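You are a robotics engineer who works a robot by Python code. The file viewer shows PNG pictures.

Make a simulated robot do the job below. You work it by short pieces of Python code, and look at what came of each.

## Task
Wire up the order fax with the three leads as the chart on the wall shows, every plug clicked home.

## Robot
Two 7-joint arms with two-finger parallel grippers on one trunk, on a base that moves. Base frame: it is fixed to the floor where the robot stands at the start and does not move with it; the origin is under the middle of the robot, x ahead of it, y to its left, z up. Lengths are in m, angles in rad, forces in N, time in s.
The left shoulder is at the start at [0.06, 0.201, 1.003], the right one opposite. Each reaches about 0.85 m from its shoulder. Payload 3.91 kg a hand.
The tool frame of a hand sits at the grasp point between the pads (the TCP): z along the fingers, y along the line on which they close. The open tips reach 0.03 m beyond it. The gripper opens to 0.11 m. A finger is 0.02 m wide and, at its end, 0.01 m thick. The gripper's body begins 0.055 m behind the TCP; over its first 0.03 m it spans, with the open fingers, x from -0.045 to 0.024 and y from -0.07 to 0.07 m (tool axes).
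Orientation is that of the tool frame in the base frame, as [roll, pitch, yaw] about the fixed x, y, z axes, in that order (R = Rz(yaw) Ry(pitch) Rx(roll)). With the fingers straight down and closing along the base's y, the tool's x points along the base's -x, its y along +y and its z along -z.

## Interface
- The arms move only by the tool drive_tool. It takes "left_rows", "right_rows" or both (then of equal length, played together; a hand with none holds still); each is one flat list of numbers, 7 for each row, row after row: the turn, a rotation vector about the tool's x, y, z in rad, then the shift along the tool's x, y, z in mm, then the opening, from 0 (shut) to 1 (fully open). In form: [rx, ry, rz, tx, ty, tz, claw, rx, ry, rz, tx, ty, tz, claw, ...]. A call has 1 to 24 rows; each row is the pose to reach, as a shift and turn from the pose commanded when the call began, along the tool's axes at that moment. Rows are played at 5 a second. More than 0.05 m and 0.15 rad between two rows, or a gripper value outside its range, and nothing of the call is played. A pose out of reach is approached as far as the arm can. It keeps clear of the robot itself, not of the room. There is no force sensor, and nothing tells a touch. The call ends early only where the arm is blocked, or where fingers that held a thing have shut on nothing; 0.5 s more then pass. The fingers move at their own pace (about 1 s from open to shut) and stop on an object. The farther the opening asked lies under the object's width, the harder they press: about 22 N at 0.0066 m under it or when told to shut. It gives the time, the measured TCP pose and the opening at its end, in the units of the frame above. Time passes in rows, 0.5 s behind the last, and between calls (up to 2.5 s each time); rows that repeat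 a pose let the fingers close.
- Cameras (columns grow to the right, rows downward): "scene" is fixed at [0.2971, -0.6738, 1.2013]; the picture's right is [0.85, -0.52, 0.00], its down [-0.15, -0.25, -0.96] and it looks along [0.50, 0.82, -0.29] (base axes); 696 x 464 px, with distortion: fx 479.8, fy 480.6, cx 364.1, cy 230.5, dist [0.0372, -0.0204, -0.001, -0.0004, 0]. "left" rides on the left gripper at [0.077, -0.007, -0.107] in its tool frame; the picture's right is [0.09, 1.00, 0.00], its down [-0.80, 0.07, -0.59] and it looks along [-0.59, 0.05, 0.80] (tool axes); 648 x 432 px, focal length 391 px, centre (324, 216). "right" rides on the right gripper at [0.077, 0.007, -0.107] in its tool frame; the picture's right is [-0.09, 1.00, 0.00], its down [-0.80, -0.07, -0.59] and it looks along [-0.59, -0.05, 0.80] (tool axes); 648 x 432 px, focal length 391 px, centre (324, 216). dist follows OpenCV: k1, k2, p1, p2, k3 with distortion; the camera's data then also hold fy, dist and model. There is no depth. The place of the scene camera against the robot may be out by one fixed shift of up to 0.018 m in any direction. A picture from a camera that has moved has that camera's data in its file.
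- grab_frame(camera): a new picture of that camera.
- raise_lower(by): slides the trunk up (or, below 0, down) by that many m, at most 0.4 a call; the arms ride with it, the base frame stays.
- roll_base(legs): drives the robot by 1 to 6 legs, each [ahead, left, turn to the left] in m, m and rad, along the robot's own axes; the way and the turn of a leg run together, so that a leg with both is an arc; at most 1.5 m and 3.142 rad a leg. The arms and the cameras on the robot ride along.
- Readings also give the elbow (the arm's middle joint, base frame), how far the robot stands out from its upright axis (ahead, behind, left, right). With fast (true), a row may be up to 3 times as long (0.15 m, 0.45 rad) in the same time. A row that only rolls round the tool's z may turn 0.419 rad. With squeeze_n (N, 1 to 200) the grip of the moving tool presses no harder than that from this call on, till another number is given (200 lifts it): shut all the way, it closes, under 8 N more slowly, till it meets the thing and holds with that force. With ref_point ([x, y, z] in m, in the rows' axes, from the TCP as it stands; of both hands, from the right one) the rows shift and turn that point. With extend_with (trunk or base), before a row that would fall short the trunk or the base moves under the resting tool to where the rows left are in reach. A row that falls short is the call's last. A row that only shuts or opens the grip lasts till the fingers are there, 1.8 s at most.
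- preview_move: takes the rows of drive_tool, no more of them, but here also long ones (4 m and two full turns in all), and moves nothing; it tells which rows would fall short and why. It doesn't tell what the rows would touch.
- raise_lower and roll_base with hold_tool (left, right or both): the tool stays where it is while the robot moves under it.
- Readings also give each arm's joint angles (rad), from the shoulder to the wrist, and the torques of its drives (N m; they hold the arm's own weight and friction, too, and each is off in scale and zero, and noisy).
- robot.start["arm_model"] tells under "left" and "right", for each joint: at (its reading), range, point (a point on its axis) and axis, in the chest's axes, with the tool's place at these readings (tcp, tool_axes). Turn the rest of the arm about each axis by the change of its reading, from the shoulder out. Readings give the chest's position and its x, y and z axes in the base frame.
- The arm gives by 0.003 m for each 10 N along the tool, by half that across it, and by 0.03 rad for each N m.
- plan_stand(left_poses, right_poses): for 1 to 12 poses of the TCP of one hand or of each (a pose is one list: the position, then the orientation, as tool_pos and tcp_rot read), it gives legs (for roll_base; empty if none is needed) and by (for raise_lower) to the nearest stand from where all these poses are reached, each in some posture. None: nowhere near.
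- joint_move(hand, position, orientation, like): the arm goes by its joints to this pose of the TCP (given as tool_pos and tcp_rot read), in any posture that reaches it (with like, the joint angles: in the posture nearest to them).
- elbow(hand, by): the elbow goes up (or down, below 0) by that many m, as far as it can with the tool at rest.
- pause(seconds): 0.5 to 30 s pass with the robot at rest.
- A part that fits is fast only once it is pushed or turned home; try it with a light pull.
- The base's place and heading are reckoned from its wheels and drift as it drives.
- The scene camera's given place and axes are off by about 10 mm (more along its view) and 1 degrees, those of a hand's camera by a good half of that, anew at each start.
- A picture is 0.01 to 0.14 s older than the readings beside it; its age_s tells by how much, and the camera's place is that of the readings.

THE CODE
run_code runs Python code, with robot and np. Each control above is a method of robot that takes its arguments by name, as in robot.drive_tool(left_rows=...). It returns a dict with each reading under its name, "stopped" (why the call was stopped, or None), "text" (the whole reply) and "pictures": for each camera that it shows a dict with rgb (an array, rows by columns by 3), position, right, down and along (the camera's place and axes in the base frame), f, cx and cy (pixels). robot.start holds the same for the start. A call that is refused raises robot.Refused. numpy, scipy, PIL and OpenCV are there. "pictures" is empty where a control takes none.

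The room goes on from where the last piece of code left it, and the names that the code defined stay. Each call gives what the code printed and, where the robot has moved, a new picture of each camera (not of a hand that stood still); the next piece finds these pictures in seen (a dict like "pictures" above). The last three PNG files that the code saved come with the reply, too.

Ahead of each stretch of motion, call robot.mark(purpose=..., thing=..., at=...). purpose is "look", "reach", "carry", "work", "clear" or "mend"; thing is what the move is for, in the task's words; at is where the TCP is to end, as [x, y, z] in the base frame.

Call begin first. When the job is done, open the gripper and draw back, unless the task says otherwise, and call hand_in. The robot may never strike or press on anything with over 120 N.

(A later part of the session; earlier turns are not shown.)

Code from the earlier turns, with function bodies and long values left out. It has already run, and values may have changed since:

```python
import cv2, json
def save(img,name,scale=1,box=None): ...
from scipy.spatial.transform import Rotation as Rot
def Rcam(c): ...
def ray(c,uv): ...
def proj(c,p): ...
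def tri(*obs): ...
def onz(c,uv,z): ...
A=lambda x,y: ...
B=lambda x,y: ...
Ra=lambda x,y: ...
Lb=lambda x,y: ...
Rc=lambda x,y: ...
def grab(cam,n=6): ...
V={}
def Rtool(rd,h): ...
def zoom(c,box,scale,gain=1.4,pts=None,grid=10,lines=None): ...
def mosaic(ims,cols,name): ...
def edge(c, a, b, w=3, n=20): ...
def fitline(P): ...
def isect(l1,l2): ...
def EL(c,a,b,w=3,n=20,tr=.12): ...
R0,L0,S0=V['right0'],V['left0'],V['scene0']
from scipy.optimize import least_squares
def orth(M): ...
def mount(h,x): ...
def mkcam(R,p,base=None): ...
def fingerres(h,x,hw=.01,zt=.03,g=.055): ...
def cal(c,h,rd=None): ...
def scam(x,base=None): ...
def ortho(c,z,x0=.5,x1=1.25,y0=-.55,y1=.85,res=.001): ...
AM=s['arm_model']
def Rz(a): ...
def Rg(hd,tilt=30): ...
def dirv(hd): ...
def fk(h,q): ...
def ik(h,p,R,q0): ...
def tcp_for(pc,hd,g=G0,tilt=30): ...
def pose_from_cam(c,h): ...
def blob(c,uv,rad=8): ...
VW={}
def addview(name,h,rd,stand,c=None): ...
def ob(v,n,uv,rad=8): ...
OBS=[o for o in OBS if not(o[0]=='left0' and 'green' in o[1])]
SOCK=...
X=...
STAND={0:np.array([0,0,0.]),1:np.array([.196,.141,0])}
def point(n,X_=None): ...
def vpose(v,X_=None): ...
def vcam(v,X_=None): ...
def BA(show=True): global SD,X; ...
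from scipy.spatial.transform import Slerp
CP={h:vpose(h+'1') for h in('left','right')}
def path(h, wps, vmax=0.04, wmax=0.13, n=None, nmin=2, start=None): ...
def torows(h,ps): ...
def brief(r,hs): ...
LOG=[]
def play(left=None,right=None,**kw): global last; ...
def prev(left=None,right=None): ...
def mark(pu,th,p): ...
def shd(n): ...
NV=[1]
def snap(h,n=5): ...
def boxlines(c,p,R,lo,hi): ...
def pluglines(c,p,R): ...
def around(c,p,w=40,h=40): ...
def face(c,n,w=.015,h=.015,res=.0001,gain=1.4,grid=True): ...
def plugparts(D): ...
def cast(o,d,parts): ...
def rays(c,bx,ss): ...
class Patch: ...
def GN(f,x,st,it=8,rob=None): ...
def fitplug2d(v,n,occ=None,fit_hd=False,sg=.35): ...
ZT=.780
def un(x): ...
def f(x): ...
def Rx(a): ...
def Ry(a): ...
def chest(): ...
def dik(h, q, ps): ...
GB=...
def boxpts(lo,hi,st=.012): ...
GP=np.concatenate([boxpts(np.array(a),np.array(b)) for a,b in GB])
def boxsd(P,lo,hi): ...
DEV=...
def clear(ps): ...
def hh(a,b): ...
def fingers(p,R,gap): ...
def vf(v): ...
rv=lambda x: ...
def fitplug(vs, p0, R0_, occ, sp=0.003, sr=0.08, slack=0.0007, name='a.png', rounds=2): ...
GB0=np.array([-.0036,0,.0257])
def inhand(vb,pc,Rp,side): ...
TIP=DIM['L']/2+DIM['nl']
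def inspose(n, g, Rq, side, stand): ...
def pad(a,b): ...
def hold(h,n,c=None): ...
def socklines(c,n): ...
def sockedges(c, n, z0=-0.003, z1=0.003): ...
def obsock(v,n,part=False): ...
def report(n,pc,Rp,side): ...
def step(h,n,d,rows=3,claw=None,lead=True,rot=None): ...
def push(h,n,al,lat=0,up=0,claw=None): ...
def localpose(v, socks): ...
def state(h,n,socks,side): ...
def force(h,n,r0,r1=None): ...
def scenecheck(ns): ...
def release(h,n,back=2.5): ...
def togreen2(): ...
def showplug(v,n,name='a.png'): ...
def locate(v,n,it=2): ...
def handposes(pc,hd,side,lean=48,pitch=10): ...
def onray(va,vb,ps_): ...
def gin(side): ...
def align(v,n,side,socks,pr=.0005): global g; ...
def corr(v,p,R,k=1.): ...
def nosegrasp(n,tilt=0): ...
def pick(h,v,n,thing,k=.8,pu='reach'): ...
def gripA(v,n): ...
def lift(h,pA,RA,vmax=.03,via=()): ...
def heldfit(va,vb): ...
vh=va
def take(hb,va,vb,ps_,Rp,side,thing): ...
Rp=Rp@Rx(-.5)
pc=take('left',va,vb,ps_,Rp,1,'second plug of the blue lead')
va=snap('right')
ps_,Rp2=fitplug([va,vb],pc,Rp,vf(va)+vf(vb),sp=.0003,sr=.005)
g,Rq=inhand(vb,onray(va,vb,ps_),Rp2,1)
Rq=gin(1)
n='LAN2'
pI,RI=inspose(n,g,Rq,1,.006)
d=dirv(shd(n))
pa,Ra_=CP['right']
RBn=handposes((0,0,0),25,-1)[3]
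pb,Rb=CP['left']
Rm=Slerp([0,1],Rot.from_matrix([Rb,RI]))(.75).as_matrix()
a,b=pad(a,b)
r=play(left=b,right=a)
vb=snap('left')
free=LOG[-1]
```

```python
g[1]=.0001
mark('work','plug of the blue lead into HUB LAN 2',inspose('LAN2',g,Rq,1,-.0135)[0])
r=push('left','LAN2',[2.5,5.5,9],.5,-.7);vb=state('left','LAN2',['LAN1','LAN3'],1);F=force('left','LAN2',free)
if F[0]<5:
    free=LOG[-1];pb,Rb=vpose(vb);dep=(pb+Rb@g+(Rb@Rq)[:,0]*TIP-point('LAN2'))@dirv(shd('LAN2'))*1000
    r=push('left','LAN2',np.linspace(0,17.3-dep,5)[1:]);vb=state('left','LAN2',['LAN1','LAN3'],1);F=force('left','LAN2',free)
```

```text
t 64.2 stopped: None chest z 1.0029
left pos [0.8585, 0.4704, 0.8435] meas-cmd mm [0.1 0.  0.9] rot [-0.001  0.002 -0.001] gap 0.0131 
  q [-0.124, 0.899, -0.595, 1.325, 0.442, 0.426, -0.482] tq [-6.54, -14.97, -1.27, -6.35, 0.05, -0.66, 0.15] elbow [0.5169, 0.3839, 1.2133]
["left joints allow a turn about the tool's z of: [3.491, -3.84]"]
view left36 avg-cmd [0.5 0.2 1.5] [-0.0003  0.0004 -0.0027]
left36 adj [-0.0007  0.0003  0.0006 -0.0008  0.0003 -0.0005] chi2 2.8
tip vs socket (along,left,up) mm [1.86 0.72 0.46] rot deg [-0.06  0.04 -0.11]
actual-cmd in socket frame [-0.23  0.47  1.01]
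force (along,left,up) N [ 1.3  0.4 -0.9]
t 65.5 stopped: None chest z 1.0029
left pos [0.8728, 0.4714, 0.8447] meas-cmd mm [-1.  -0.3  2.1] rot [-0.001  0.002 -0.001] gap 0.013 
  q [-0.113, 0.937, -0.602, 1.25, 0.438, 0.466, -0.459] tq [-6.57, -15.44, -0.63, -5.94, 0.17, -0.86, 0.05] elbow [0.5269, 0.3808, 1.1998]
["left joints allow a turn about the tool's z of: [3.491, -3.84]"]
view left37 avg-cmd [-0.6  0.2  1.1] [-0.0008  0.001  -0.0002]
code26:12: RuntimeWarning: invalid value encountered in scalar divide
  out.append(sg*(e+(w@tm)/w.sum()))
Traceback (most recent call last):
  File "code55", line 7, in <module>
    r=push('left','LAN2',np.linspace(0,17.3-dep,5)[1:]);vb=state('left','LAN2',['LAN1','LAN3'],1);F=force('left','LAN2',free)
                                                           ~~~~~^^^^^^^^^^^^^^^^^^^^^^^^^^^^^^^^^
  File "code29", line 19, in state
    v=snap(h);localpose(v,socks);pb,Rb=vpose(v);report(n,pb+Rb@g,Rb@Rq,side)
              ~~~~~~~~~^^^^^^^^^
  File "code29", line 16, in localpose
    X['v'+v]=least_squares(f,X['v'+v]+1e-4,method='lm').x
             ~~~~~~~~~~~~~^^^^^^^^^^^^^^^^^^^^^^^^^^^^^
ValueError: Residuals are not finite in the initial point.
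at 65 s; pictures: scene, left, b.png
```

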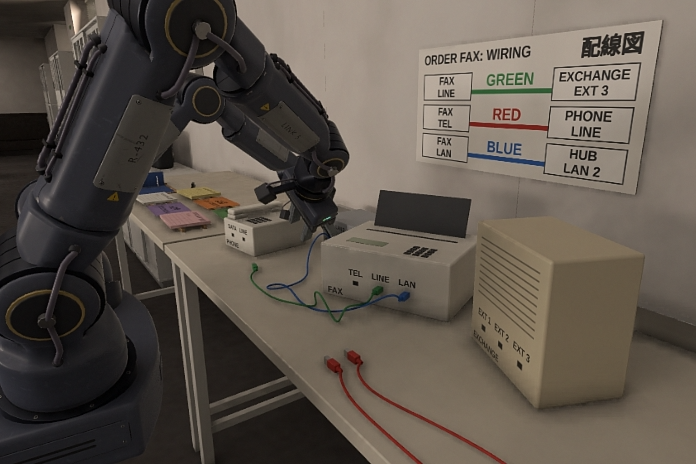

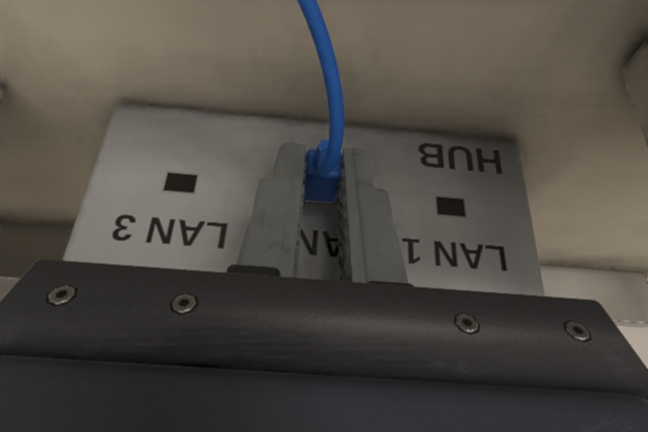

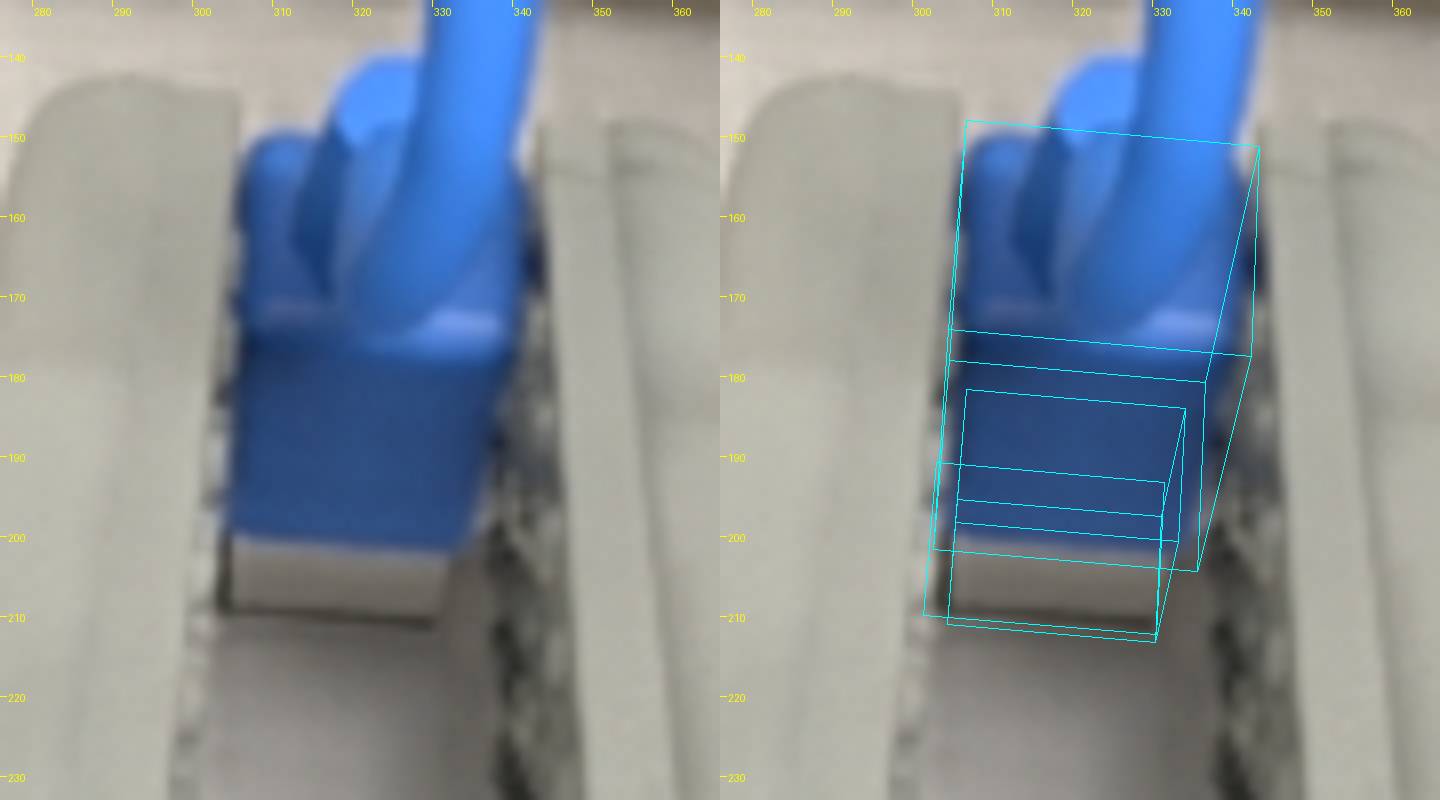

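```python
vb='left37';X['v'+vb]=X['vleft36'].copy();force('left','LAN2',LOG[-3])
def devfit(v,dev,socks,guess=None):
    c=vcam(v);O=[(n,blob(c,uv,24)) for n,uv in zip(socks,guess)] if guess else None
    for it in range(2):
        if O is None or it==1:
            O=[]
            for n in socks:
                e,p,l=sockedges(c,n);O.append((n,proj(c,p+(e[0]+e[1])/2*l+[0,0,(e[2]+e[3])/2])))
        def f(x):
            Y=dict(X);Y[dev]=x[:3];return np.concatenate([(proj(c,point(n,Y)+[0,0,x[3]])-uv)/.15 for n,uv in O]+[x[3:]/.0007])
        x=least_squares(f,np.r_[X[dev],1e-4],method='lm').x;print(dev,'shift',((x[:2]-X[dev][:2])*1000).round(1),'turn',np.degrees(x[2]-X[dev][2]).round(2),'dz',round(x[3]*1000,2));X[dev]=x[:3]
hub0=X['hub'].copy()
devfit(vb,'hub',['LAN1','LAN3'],[(451,207),(181,183)]);pb,Rb=vpose(vb);report('LAN2',pb+Rb@g,Rb@Rq,1)
c=vcam(vb);bx=around(c,pb+Rb@g+(Rb@Rq)[:,0]*.005,45,50)
mosaic([zoom(c,bx,8,2.2),zoom(c,bx,8,2.2,lines=socklines(c,'LAN2')+pluglines(c,pb+Rb@g,Rb@Rq))],2,'b.png')
def devlines(c,d,x=None,boxes=None):
    x=X[d] if x is None else x
    return sum([boxlines(c,np.array([x[0],x[1],ZT]),Rz(x[2]),lo,hi) for lo,hi in (boxes or DEV[d])],[])
c=vcam(vh);c2=vcam('scene0')
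mosaic([zoom(c,(390,130,570,290),4,1.3,lines=devlines(c,'hub',hub0)),zoom(c2,(305,190,395,260),8,1.6,lines=devlines(c2,'hub',hub0))],2,'a.png')
zoom(c2,(210,170,500,340),5,1.6,lines=devlines(c2,'fax')+devlines(c2,'ph')).save('c.png')
```

```text
force (along,left,up) N [ 2.3 -0.  -1.3]
hub shift [7.4 1.1] turn -0.23 dz -0.21
hub shift [0.1 0. ] turn -0.01 dz -0.29
tip vs socket (along,left,up) mm [8.75 0.48 0.11] rot deg [-0.08  0.08  0.28]
at 65 s; pictures: b.png, a.png, c.png
```

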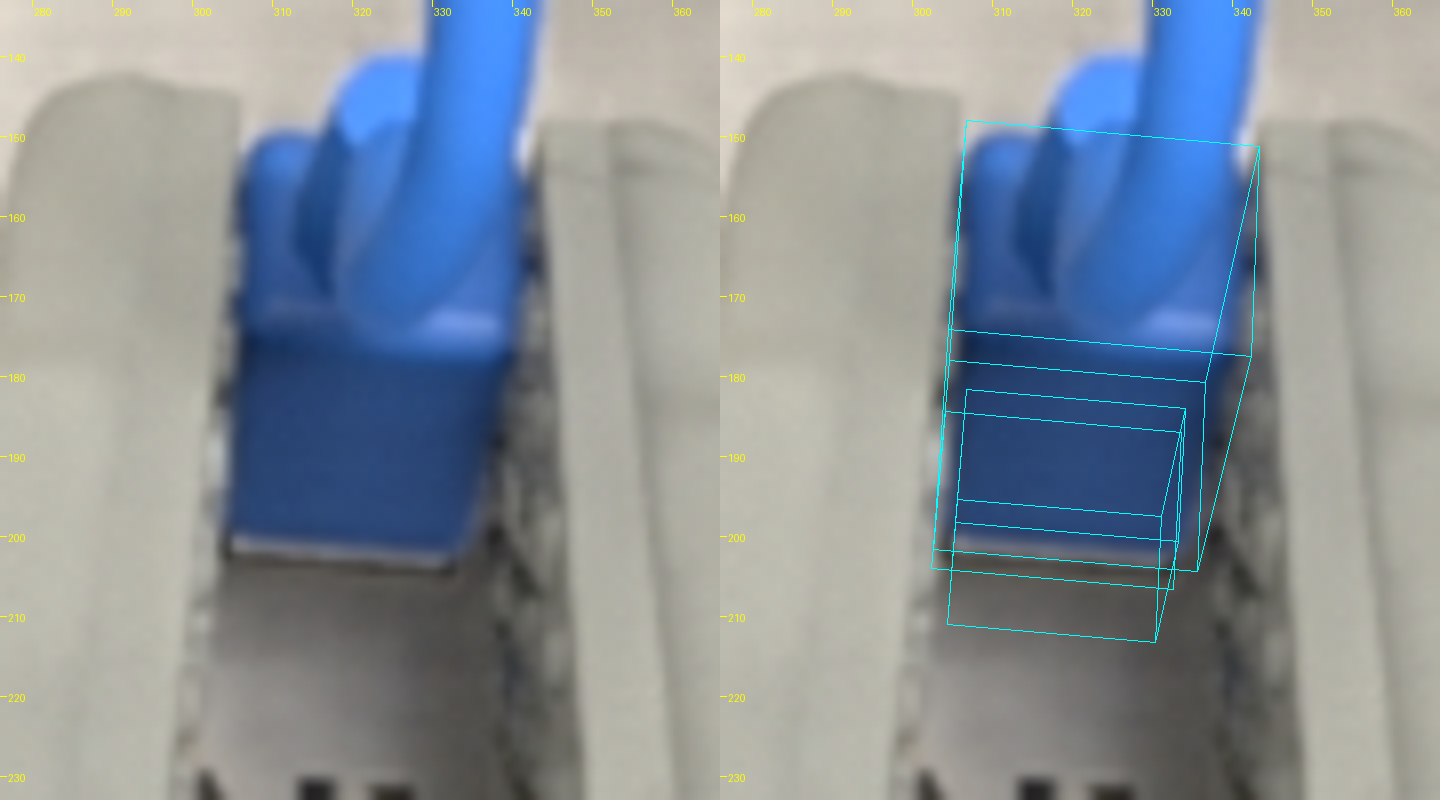

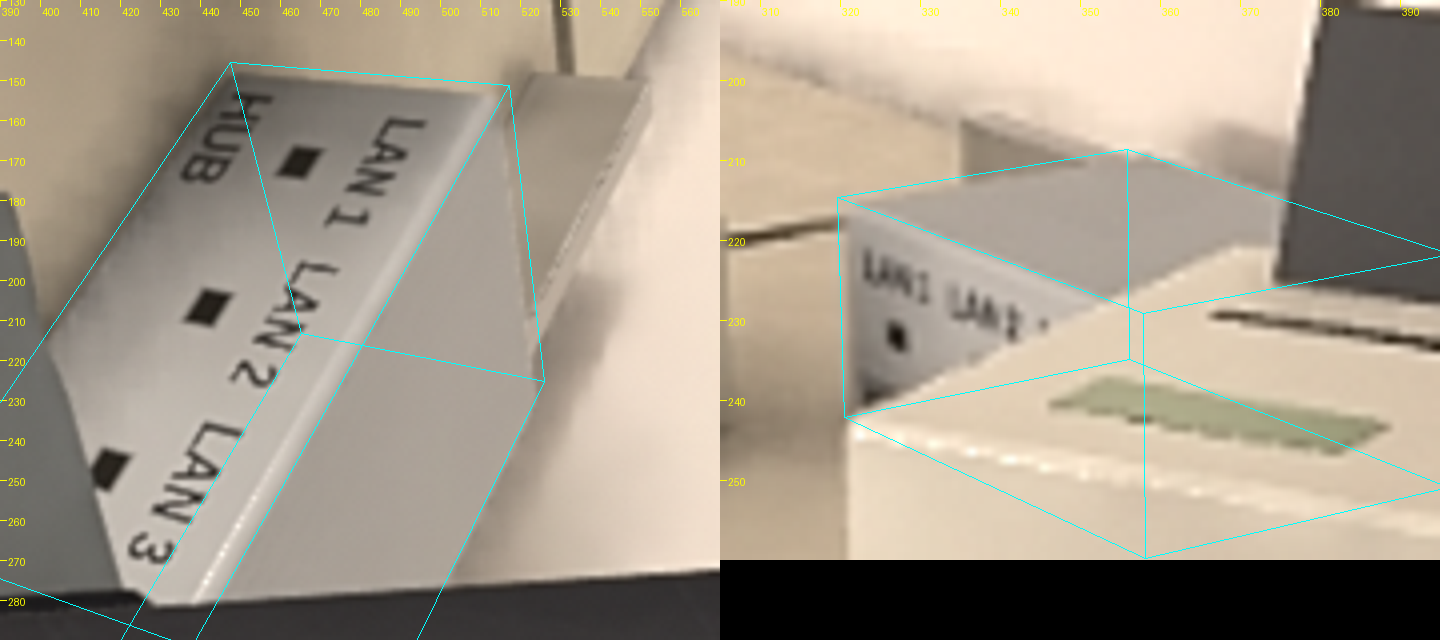

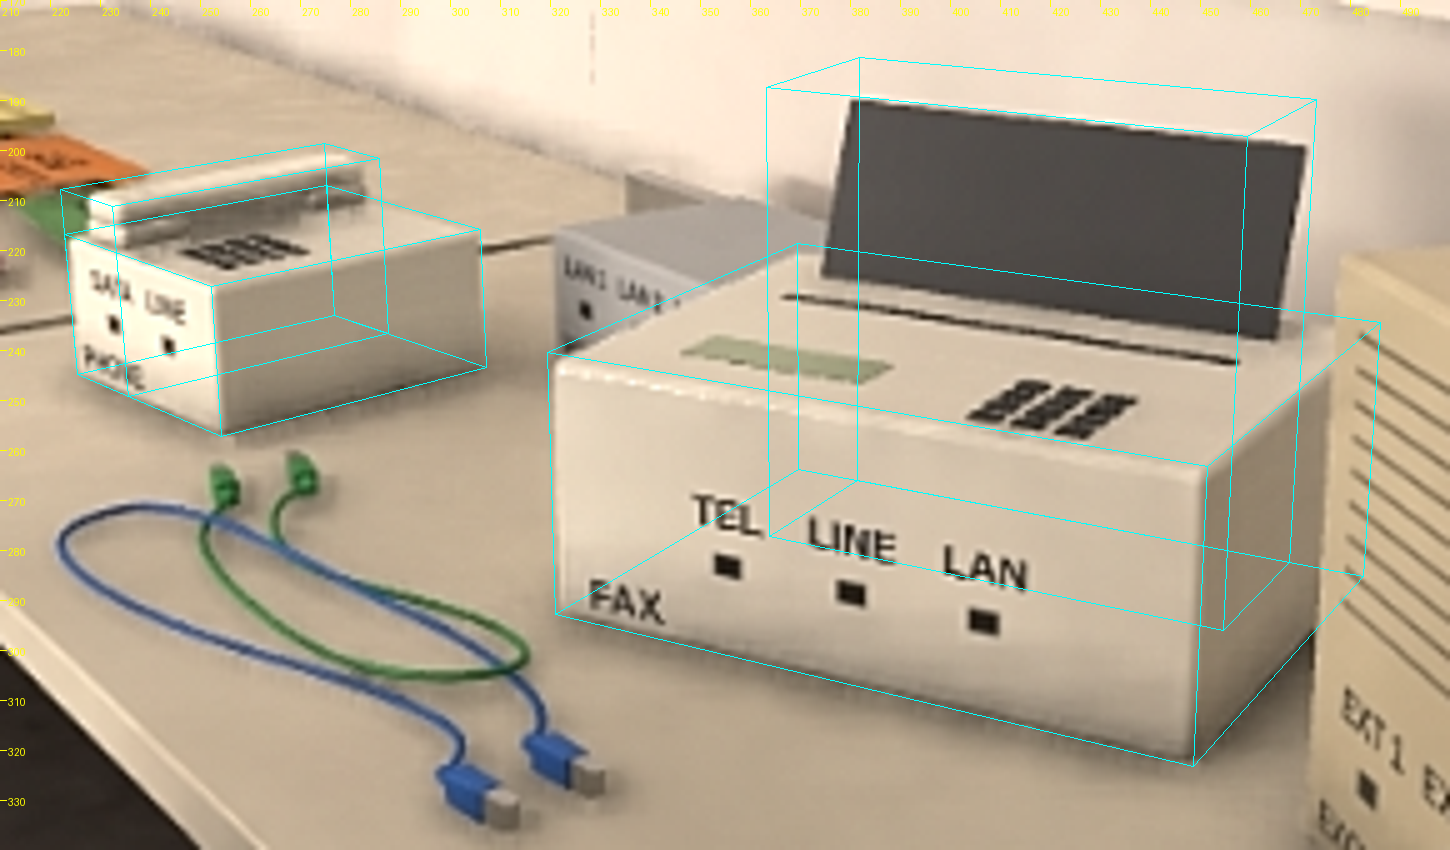

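```python
DEV['hub']=[((0,-.1,0),(.13,.1,.08))];DEV['fax']=[((0,-.15,0),(.22,.15,.12)),((.17,-.115,0),(.22,.115,.21))]
def onplane(c,uv,p,n):
    o,d=ray(c,uv);return o+d*((p-o)@n)/(d@n)
c=vcam(vh);ph=np.r_[hub0[:2],ZT]
print('hub top front',[onplane(c,uv,ph+.002*dirv(5),dirv(5))[2].round(4) for uv in[(512,155),(476,215),(441,272)]],'left edge',[onplane(c,uv,ph+.098*dirv(95),dirv(95)).round(4) for uv in[(516,165),(523,220)]])
print('base corner',[onz(vcam('right27'),(125,72),z) for z in(.15,.3)])
GPs=GP[::3]
def quick(p,R,other):
    P=p+GPs@R.T;m=9
    for d in('fax','hub','ph'):
        Q=(P-[X[d][0],X[d][1],ZT])@Rz(X[d][2])
        for lo,hi in DEV[d]: m=min(m,boxsd(Q,lo,hi).min())
    Q=(P-other[0])@other[1];return m,min(boxsd(Q,lo,hi).min() for lo,hi in GB)
def devpt(d,x,y,z): return np.r_[X[d][:2],ZT]+Rz(X[d][2])@[x,y,z]
sh=np.array([.225+.059,.33-.202,1.0]);res=[]
for tx,ty in[(.04,-.015),(.06,-.015),(.075,-.015)]:
  tip=devpt('hub',tx,ty,.084)
  for hd in range(-30,91,15):
    for lean in(0,15,25,35,45):
      for tilt in(0,10,20,30,40):
        R=Rz(np.radians(hd))@Rx(lean)@Rg(0,tilt);p=tip-R[:,2]*.03;dd=np.linalg.norm(p-R[:,2]*.205-sh)
        if dd<.63:
            m,m2=quick(p,R,CP['left']);res.append((round(min(m,m2),3),round(dd,3),tx,hd,lean,tilt,round(m,3),round(m2,3),round(np.degrees(np.arccos(-R[2,2])))))
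res.sort(reverse=True)
for x in res[:14]: print([float(a) for a in x])
```

```text
hub top front [np.float64(0.8607), np.float64(0.8589), np.float64(0.8568)] left edge [array([0.9089, 0.5729, 0.8626]), array([1.0063, 0.5814, 0.8629])]
base corner [array([ 0.3656, -0.0871,  0.15  ]), array([ 0.4059, -0.0498,  0.3   ])]
[0.009, 0.622, 0.06, 30.0, 25.0, 40.0, 0.019, 0.009, 46.0]
[0.006, 0.611, 0.04, 15.0, 35.0, 30.0, 0.016, 0.006, 45.0]
[0.003, 0.61, 0.04, 0.0, 45.0, 20.0, 0.003, 0.005, 48.0]
[0.001, 0.576, 0.04, 15.0, 45.0, 40.0, 0.006, 0.001, 57.0]
[-0.001, 0.615, 0.04, 15.0, 25.0, 30.0, 0.036, -0.001, 38.0]
[-0.001, 0.608, 0.04, 30.0, 35.0, 40.0, -0.001, -0.0, 51.0]
[-0.002, 0.629, 0.06, 0.0, 45.0, 20.0, -0.002, -0.002, 48.0]
[-0.002, 0.628, 0.06, 30.0, 35.0, 40.0, -0.002, 0.017, 51.0]
[-0.002, 0.617, 0.06, 30.0, 15.0, 40.0, 0.03, -0.002, 42.0]
[-0.002, 0.596, 0.06, 15.0, 45.0, 40.0, -0.001, -0.002, 57.0]
[-0.004, 0.597, 0.06, 15.0, 35.0, 40.0, 0.013, -0.004, 51.0]
[-0.004, 0.578, 0.04, 15.0, 35.0, 40.0, 0.019, -0.004, 51.0]
[-0.005, 0.622, 0.06, 45.0, 0.0, 40.0, 0.016, -0.005, 40.0]
[-0.005, 0.62, 0.04, 0.0, 35.0, 20.0, 0.027, -0.005, 40.0]
at 65 s; pictures: none, as the robot has not moved
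```

```python
from scipy.optimize import minimize
for stand in[(.22,.31),(.22,.33)]:
  sh=np.array([stand[0]+.059,stand[1]-.202,1.0])
  for ty in(-.04,-.06):
    def ev(x):
        tip=devpt('hub',x[0]/1000,ty,.084);R=Rz(np.radians(x[1]))@Rx(x[2])@Rg(0,x[3]);p=tip-R[:,2]*.03;dd=np.linalg.norm(p-R[:,2]*.205-sh);return (*quick(p,R,CP['left']),dd,np.degrees(np.arccos(-R[2,2])))
    def co(x):
        m,m2,dd,_=ev(x);return -min(m,m2)+max(0,dd-.61)*3+max(0,35-x[0])*.01
    o=min([minimize(co,x0,method='Nelder-Mead',options=dict(maxfev=300,initial_simplex=np.array(x0)+np.r_[np.zeros((1,4)),np.eye(4)*10])) for x0 in([45,15,25,30],[40,-15,30,25])],key=lambda o:o.fun)
    print(stand,ty,o.x.round(0),np.round(ev(o.x),3))
```

```text
(0.22, 0.31) -0.04 [55. 13. 30. 36.] [ 0.012  0.012  0.608 45.486]
(0.22, 0.31) -0.06 [35. -3. 28. 27.] [ 0.01   0.01   0.599 38.037]
(0.22, 0.33) -0.04 [35.  5. 32. 25.] [ 0.015  0.015  0.61  39.408]
(0.22, 0.33) -0.06 [35.  0. 24. 27.] [ 0.01   0.01   0.599 35.207]
at 65 s; pictures: none, as the robot has not moved
```

```python
va=snap('right')
GB2=[((-.024,-.054,-.085),(.024,.054,-.052)),((-.046,-.028,-.10),(-.02,.028,-.058)),((-.027,-.054,-.105),(.027,.054,-.085)),((.03,-.022,-.142),(.106,.022,-.098))]
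def glines(c,p,R,G): return sum([boxlines(c,p,R,lo,hi) for lo,hi in G],[])
c=vcam(va);pl,Rl=vpose('left37')
zoom(c,(400,60,648,250),5,1.8,lines=glines(c,pl,Rl,GB)).save('a.png')
c=vcam('right8');pl,Rl=vpose('left9')
zoom(c,(400,70,648,280),5,2.2,lines=glines(c,pl,Rl,GB[3:])).save('b.png')
c=vcam('scene1');pl,Rl=vpose('right1')
zoom(c,(225,0,345,150),7,2.2,lines=glines(c,pl,Rl,GB)).save('c.png')
```

```text
view right38 avg-cmd [ 0.2  2.1 -0.3] [ 0.0014  0.0032 -0.0014]
at 65 s; pictures: a.png, b.png, c.png
```

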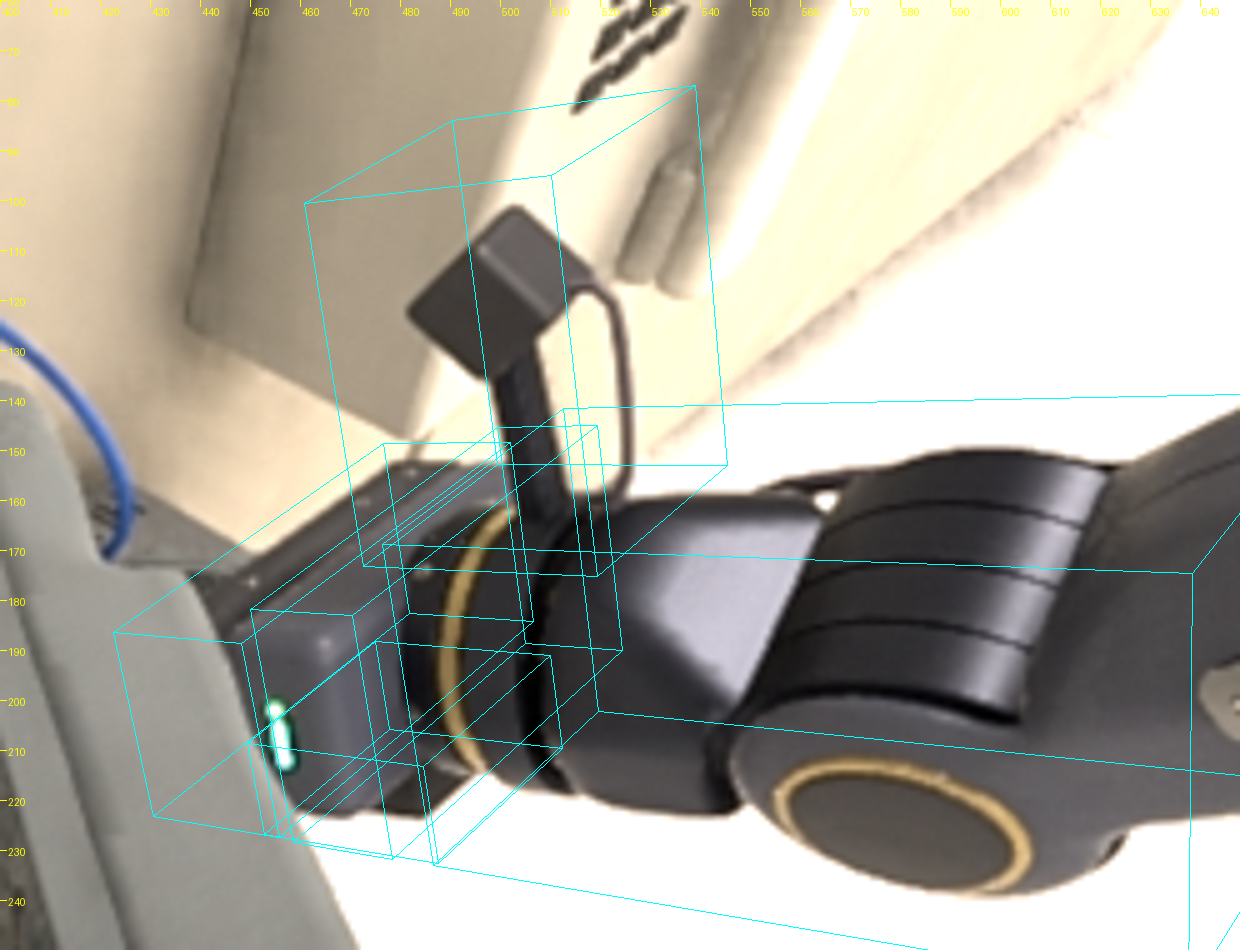

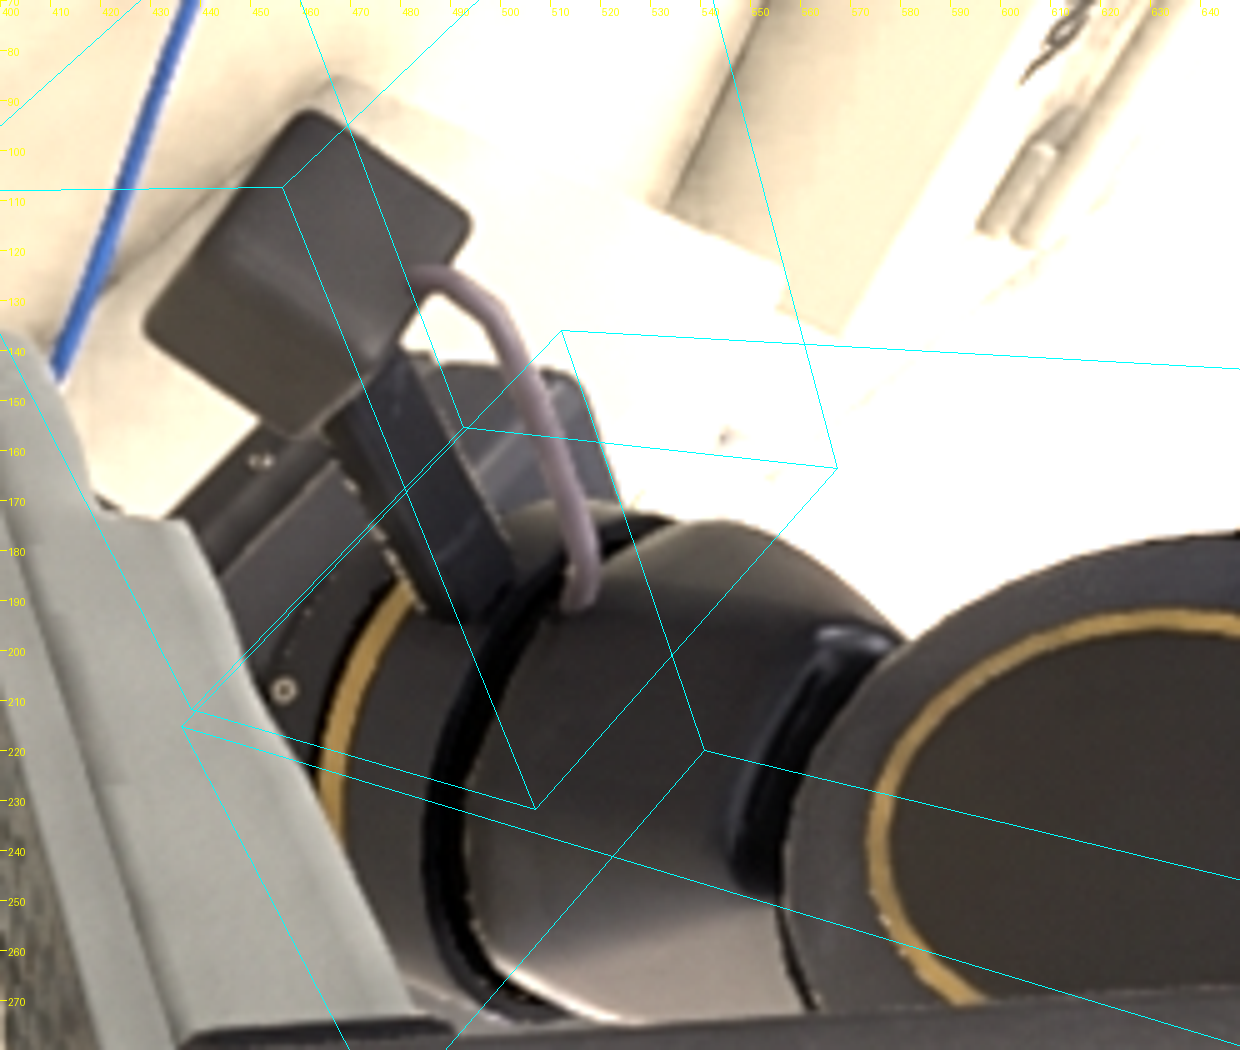

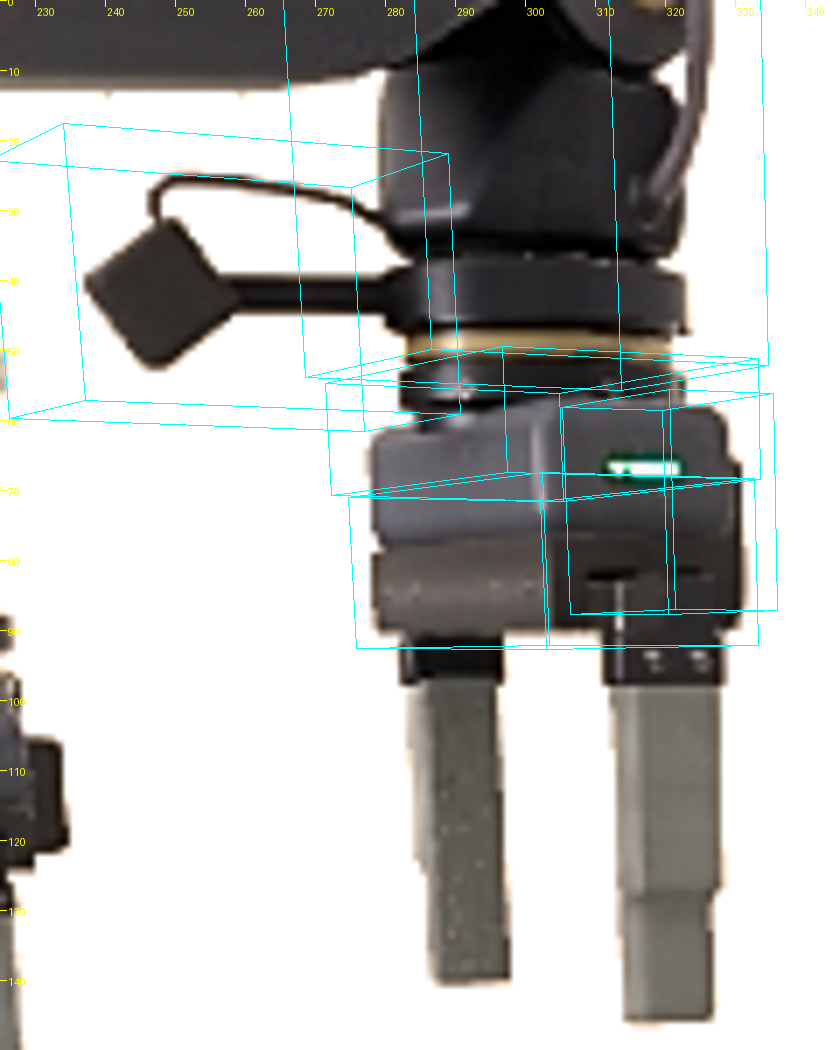

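```python
GB=[((-.025,-.055,-.085),(.024,.055,-.053)),((-.046,-.03,-.10),(-.02,.03,-.058)),((-.027,-.055,-.105),(.027,.055,-.085)),((-.035,-.035,-.17),(.035,.035,-.105)),((-.04,-.04,-.245),(.04,.04,-.17)),((.03,-.022,-.137),(.10,.022,-.101))]
GP=np.concatenate([boxpts(np.array(a),np.array(b)) for a,b in GB]);GPs=np.concatenate([boxpts(np.array(a),np.array(b),.02) for a,b in GB])
for stand in[(.22,.32)]:
  sh=np.array([stand[0]+.059,stand[1]-.202,1.0])
  for ty in(-.035,-.05):
    def ev(x):
        tip=devpt('hub',x[0]/1000,ty,.086);R=Rz(np.radians(x[1]))@Rx(x[2])@Rg(0,x[3]);p=tip-R[:,2]*.03;dd=np.linalg.norm(p-R[:,2]*.205-sh);return (*quick(p,R,CP['left']),dd,np.degrees(np.arccos(-R[2,2])))
    for x0 in([45,15,25,30],[40,-25,30,15],[40,90,-30,15]):
        o=minimize(co,x0,method='Nelder-Mead',options=dict(maxfev=300,initial_simplex=np.array(x0)+np.r_[np.zeros((1,4)),np.eye(4)*10]))
        print(stand,ty,o.x.round(0),np.round(ev(o.x),3))
```

```text
(0.22, 0.32) -0.035 [39.  7. 34. 27.] [ 0.017  0.017  0.61  42.472]
(0.22, 0.32) -0.035 [35. -9. 46. 22.] [ 0.007  0.008  0.581 50.024]
(0.22, 0.32) -0.035 [ 37.  85. -27.  27.] [-0.002 -0.005  0.61  37.208]
(0.22, 0.32) -0.05 [49. -3. 34. 25.] [ 0.014  0.014  0.61  41.176]
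(0.22, 0.32) -0.05 [ 40. -18.  39.  13.] [ 0.01   0.011  0.61  40.362]
(0.22, 0.32) -0.05 [ 46.  89. -42.  22.] [-0.002 -0.002  0.577 46.166]
at 65 s; pictures: none, as the robot has not moved
```

```python
OBS[:]=[o for o in OBS if not(o[1] in SOCK and SOCK[o[1]][0]=='hub')]
mark('reach','hub, to steady it',devpt('hub',.04,-.05,.11))
r=robot.roll_base(legs=[[0.028,0.205,0.0]],hold_tool='left');print(r['text']);last=r;LOG.append({k:v for k,v in r.items() if k!='pictures'})
```

```text
time: 70.0
left_tool_pos: [0.8745, 0.4743, 0.8431]
left_tcp_rot: [3.141, 0.524, -3.057]
left_finger_gap: 0.013
left_joint angles: [-0.637, 1.079, -0.803, 1.428, 0.476, 0.389, -0.068]
left_joint torques: [-6.82, -14.0, -1.79, -5.78, 0.11, -0.53, 0.13]
left_elbow: [0.5251, 0.4357, 1.2149]
right_tool_pos: [0.6747, 0.3297, 0.9804]
right_tcp_rot: [2.401, 0.215, -3.058]
right_finger_gap: 0.0339
right_joint angles: [0.028, 0.449, 0.325, 1.85, 0.367, 0.691, -0.204]
right_joint torques: [-4.0, -10.42, 2.75, -4.74, 0.54, -0.23, -0.03]
right_elbow: [0.4269, 0.0344, 1.2862]
trunk travel left (down, up): [-0.446, 0.144]
robot x, y, heading: [0.2261, 0.3519, -0.008]
stands out: [0.673, 0.287, 0.298, 0.382]
chest position: [0.2276, 0.3485, 1.0017]
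chest axes: [[1.0, -0.0078, -0.002], [0.0078, 1.0, 0.0], [0.002, 0.0, 1.0]]
at 70 s; pictures: scene, right
```

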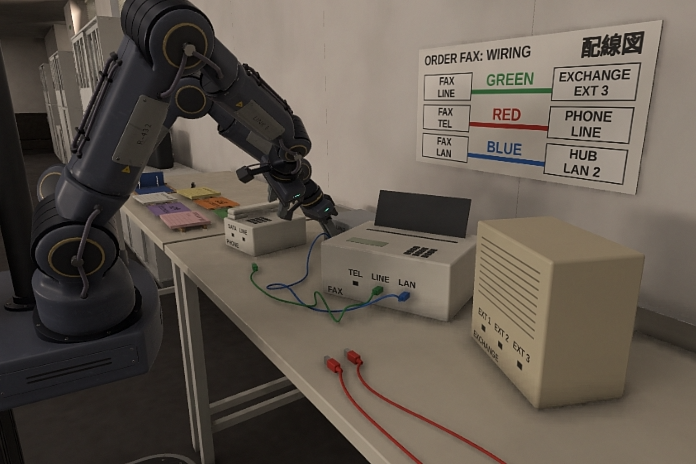

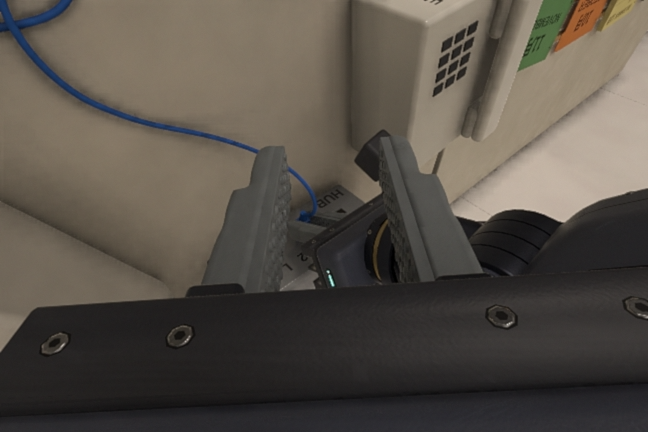

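```python
STAND[2]=np.array([.226,.35,0]);X['st2']=np.zeros(3);NOW=2
def snap(h,n=5):
    NV[0]+=1;name=h+str(NV[0]);V[name]=grab(h,n);V[name]['rd']={k:v for k,v in last.items() if k!='pictures'};addview(name,h,last,NOW);VW[name]['cmd']=CP[h];p,R=vpose(name);print('view',name,'avg-cmd',((p-CP[h][0])*1000).round(1),Rot.from_matrix(R@CP[h][1].T).as_rotvec());return name
vb=snap('left');va=snap('right');CP['right']=vpose(va);VW[va]['cmd']=CP['right']
c=scam(X['scene'],grab('scene',6))
for nm,bx in{'fax':(325,225,445,290),'phone':(222,200,300,256),'ex':(470,290,540,380),'chart':(420,40,640,190)}.items():
    a=S0['rgb'][bx[1]:bx[3],bx[0]:bx[2]].mean(2);b=c['rgb'][bx[1]:bx[3],bx[0]:bx[2]].mean(2);print(nm,cv2.phaseCorrelate(a.astype(np.float64),b.astype(np.float64),cv2.createHanningWindow(a.shape[::-1],cv2.CV_64F)))
mosaic([zoom(V['left37'],(0,0,648,330),1.8),zoom(V[vb],(0,0,648,330),1.8)],1,'a.png')
c2=vcam(va);zoom(c2,(0,0,648,300),2.2,lines=devlines(c2,'ph')+devlines(c2,'hub'),pts=[proj(c2,point('LAN1'))],grid=50).save('b.png')
```

```text
view left39 avg-cmd [0.5 2.2 0.3] [ 0.0017  0.0006 -0.0036]
view right40 avg-cmd [ 29.  209.4   0.1] [ 0.0003  0.0013 -0.0025]
fax ((0.03657958210719414, 0.021756043021845528), 0.9627302014173705)
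phone ((-0.006448674376166252, -0.026220996316975942), 0.8291548111459722)
ex ((-0.0073542317115524725, 0.017921501919744287), 0.9811874390384103)
chart ((0.4921746491703942, 0.001252204346826602), 0.9860521343804398)
at 70 s; pictures: a.png, b.png
```

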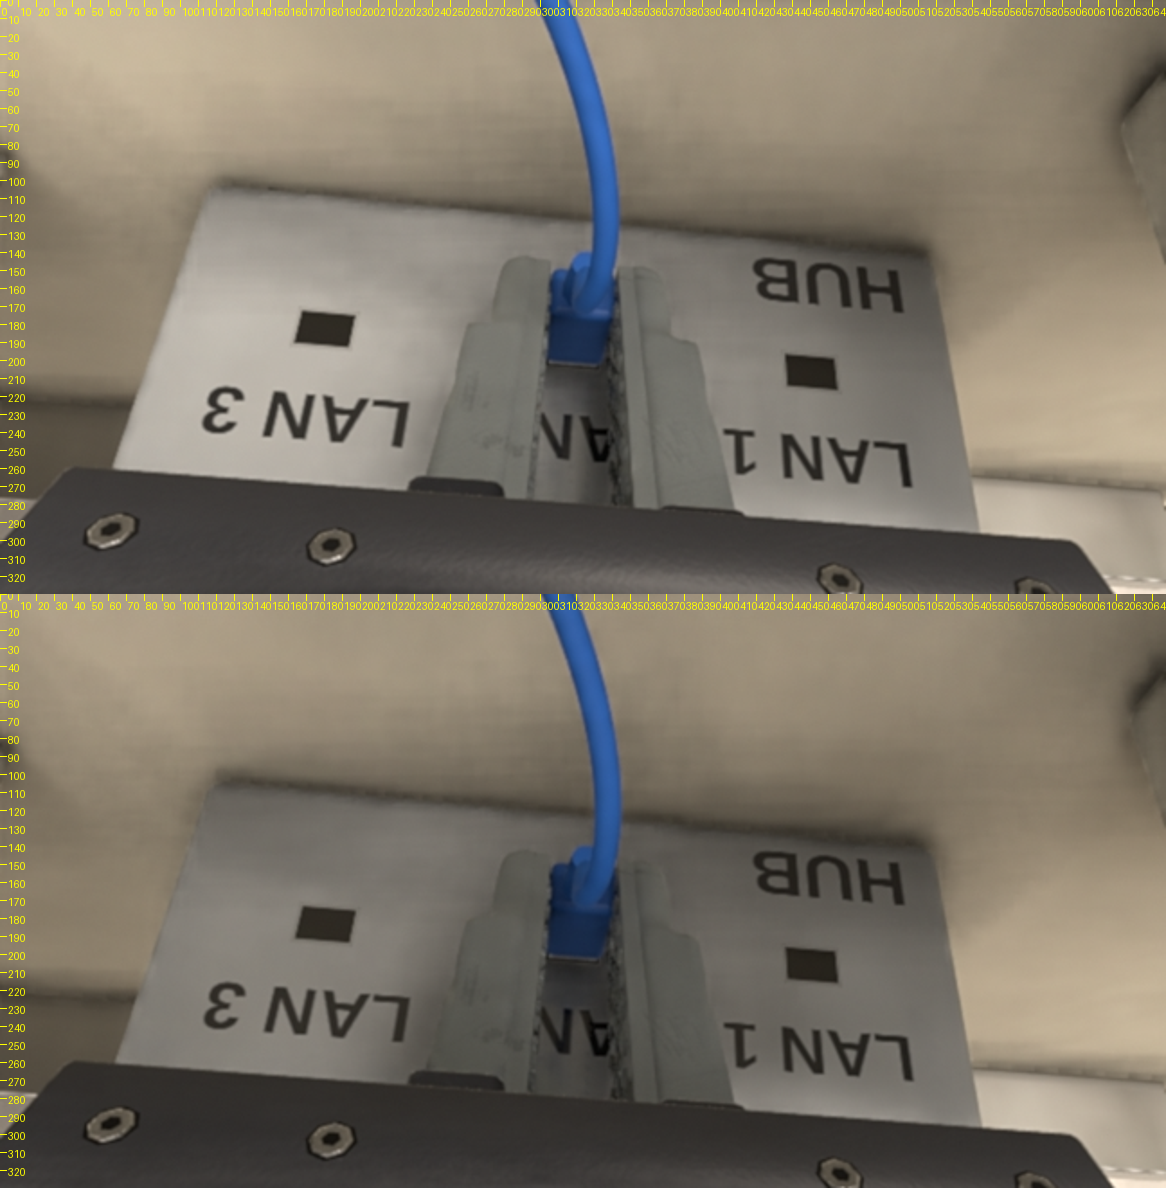

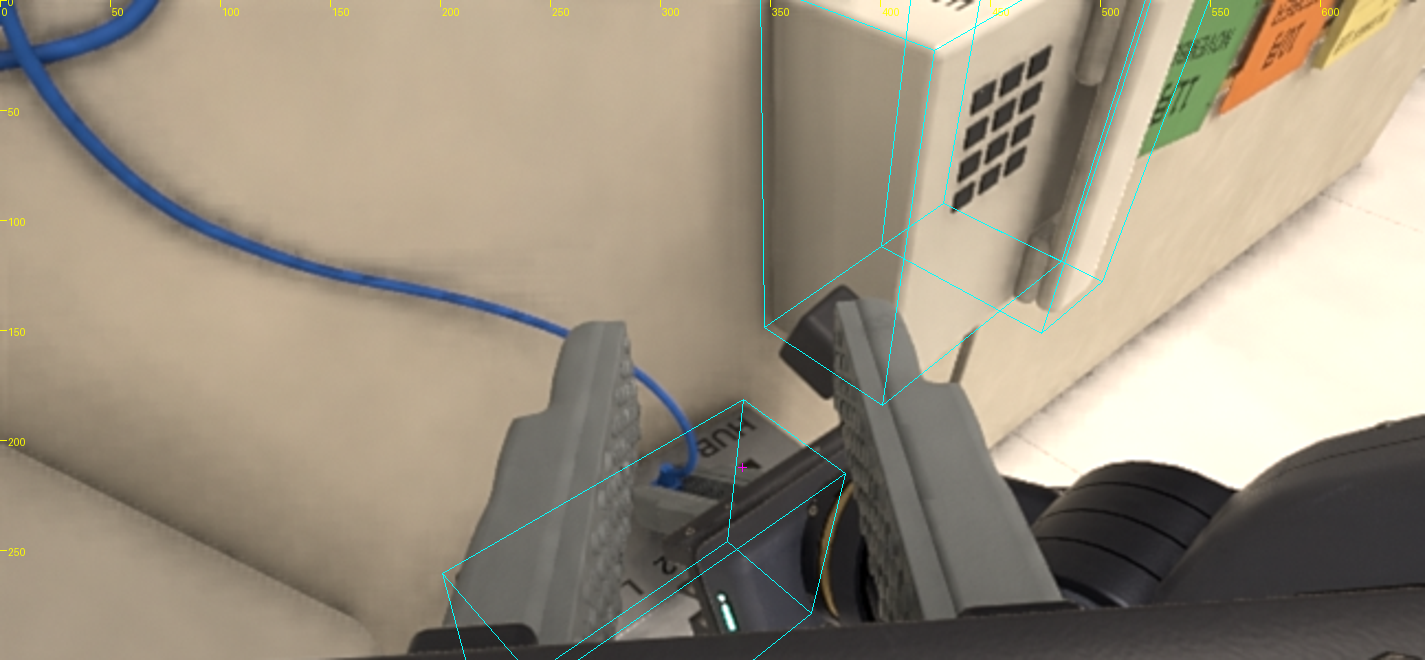

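```python
X['st2']=np.array([-.0008,-.0025,0]);CP['right']=vpose(va);devfit(vb,'hub',['LAN1','LAN3'],[(451,207),(181,183)]);pb,Rb=vpose(vb);report('LAN2',pb+Rb@g,Rb@Rq,1)
sh=chest()+AM['right']['point'][1];Lp=(CP['left'][0]+dirv(5)*.005,CP['left'][1])
for ty in(-.035,-.045,-.055):
    def ev(x):
        tip=devpt('hub',x[0]/1000,ty,.087);R=Rz(np.radians(x[1]))@Rx(x[2])@Rg(0,x[3]);p=tip-R[:,2]*.03;dd=np.linalg.norm(p-R[:,2]*.205-sh);return (*quick(p,R,Lp),dd,np.degrees(np.arccos(-R[2,2])))
    x0=[50,15,30,25];o=minimize(co,x0,method='Nelder-Mead',options=dict(maxfev=300,initial_simplex=np.array(x0)+np.r_[np.zeros((1,4)),np.eye(4)*10]));print(ty,o.x.round(0),np.round(ev(o.x),3))
```

```text
hub shift [ 1.2 -0.7] turn 0.02 dz -0.65
hub shift [-0.1  0. ] turn -0.04 dz -0.66
tip vs socket (along,left,up) mm [ 8.66  0.33 -0.27] rot deg [0.1  0.02 0.07]
-0.035 [45. 10. 31. 26.] [ 0.019  0.019  0.61  39.642]
-0.045 [47.  7. 26. 26.] [ 0.02   0.02   0.61  36.337]
-0.055 [43.  2. 21. 24.] [ 0.021  0.021  0.61  31.723]
at 70 s; pictures: none, as the robot has not moved
```

```python
RS=Rz(np.radians(7))@Rx(26)@Rg(0,26)
FT=np.array([[sx*.0095,sy*y,z] for sx in(1,-1) for sy in(1,-1) for y,z in((.006,.03),(.0095,.026))])
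def steadypose(dev,x,y,top,R):
    low=(FT@R.T);low=low[low[:,2].argmin()];return devpt(dev,x,y,top)-low
pS=steadypose('hub',.04,-.05,.08,RS);print(pS,np.linalg.norm(pS-RS[:,2]*.205-sh))
ps=path('right',[(np.array([.79,.33,.985]),RS,.1),(pS+[-.02,-.025,.05],RS,0),(pS+[0,0,.008],RS,0)],vmax=.035)
print(len(ps),[(clear([w]),hh(w,CP['left'])) for w in ps]);prev(right=ps+[(pS-[0,0,.008],RS,0)])
```

```text
[0.9472 0.4188 0.8906] 0.6115934206865367
12 [({'fax': 0.096}, 0.092), ({'fax': 0.096}, 0.085), ({'fax': 0.095}, 0.076), ({'fax': 0.096}, 0.066), ({'fax': 0.076}, 0.062), ({'fax': 0.049}, 0.056), ({'fax': 0.02}, 0.046), ({'fax': 0.011}, 0.037), ({'fax': 0.011}, 0.042), ({'fax': 0.01, 'hub': 0.092}, 0.042), ({'fax': 0.015, 'hub': 0.067}, 0.033), ({'fax': 0.02, 'hub': 0.055}, 0.023)]
every row is in reach
at 70 s; pictures: scene
```

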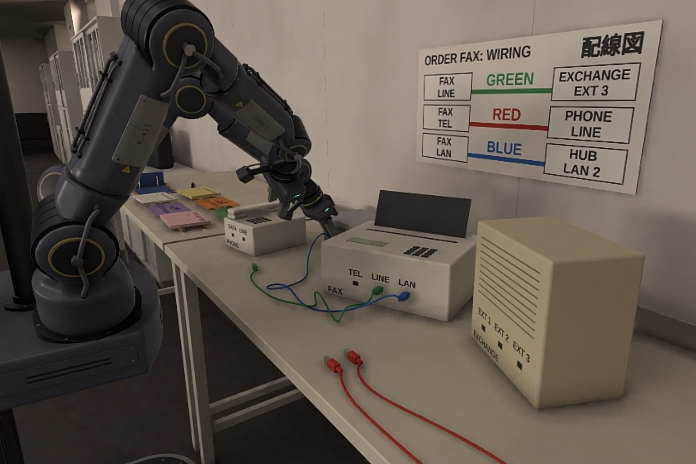

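```python
ps=path('right',[(np.array([.79,.34,.98]),RS,.1),(pS+[-.02,-.014,.042],RS,0),(pS+[0,0,.006],RS,0)],vmax=.035)
print(len(ps),clear(ps),min(hh(w,CP['left']) for w in ps))
mark('reach','hub, to steady it',pS);r=play(right=ps);va=snap('right');freeR=LOG[-1]
c2=vcam(va);zoom(c2,(0,0,648,300),2.2,lines=devlines(c2,'hub')+devlines(c2,'fax'),grid=50).save('b.png')
```

```text
11 {'fax': 0.017, 'hub': 0.053} 0.021
t 72.6 stopped: None chest z 1.0017
right pos [0.948, 0.4207, 0.8967] meas-cmd mm [0.8 1.9 0.1] rot [-0.001  0.004 -0.002] gap 0.0 
  q [-0.333, 1.265, -0.009, 0.66, 0.024, 0.796, 0.223] tq [-6.37, -17.02, 1.0, -5.6, 0.18, -0.85, -0.07] elbow [0.5852, 0.2077, 1.1364]
["right joints allow a turn about the tool's z of: [2.967, -3.491]"]
view right41 avg-cmd [ 0.1 -0.2 -0.1] [-0.0014  0.0033 -0.0011]
at 73 s; pictures: scene, right, b.png
```

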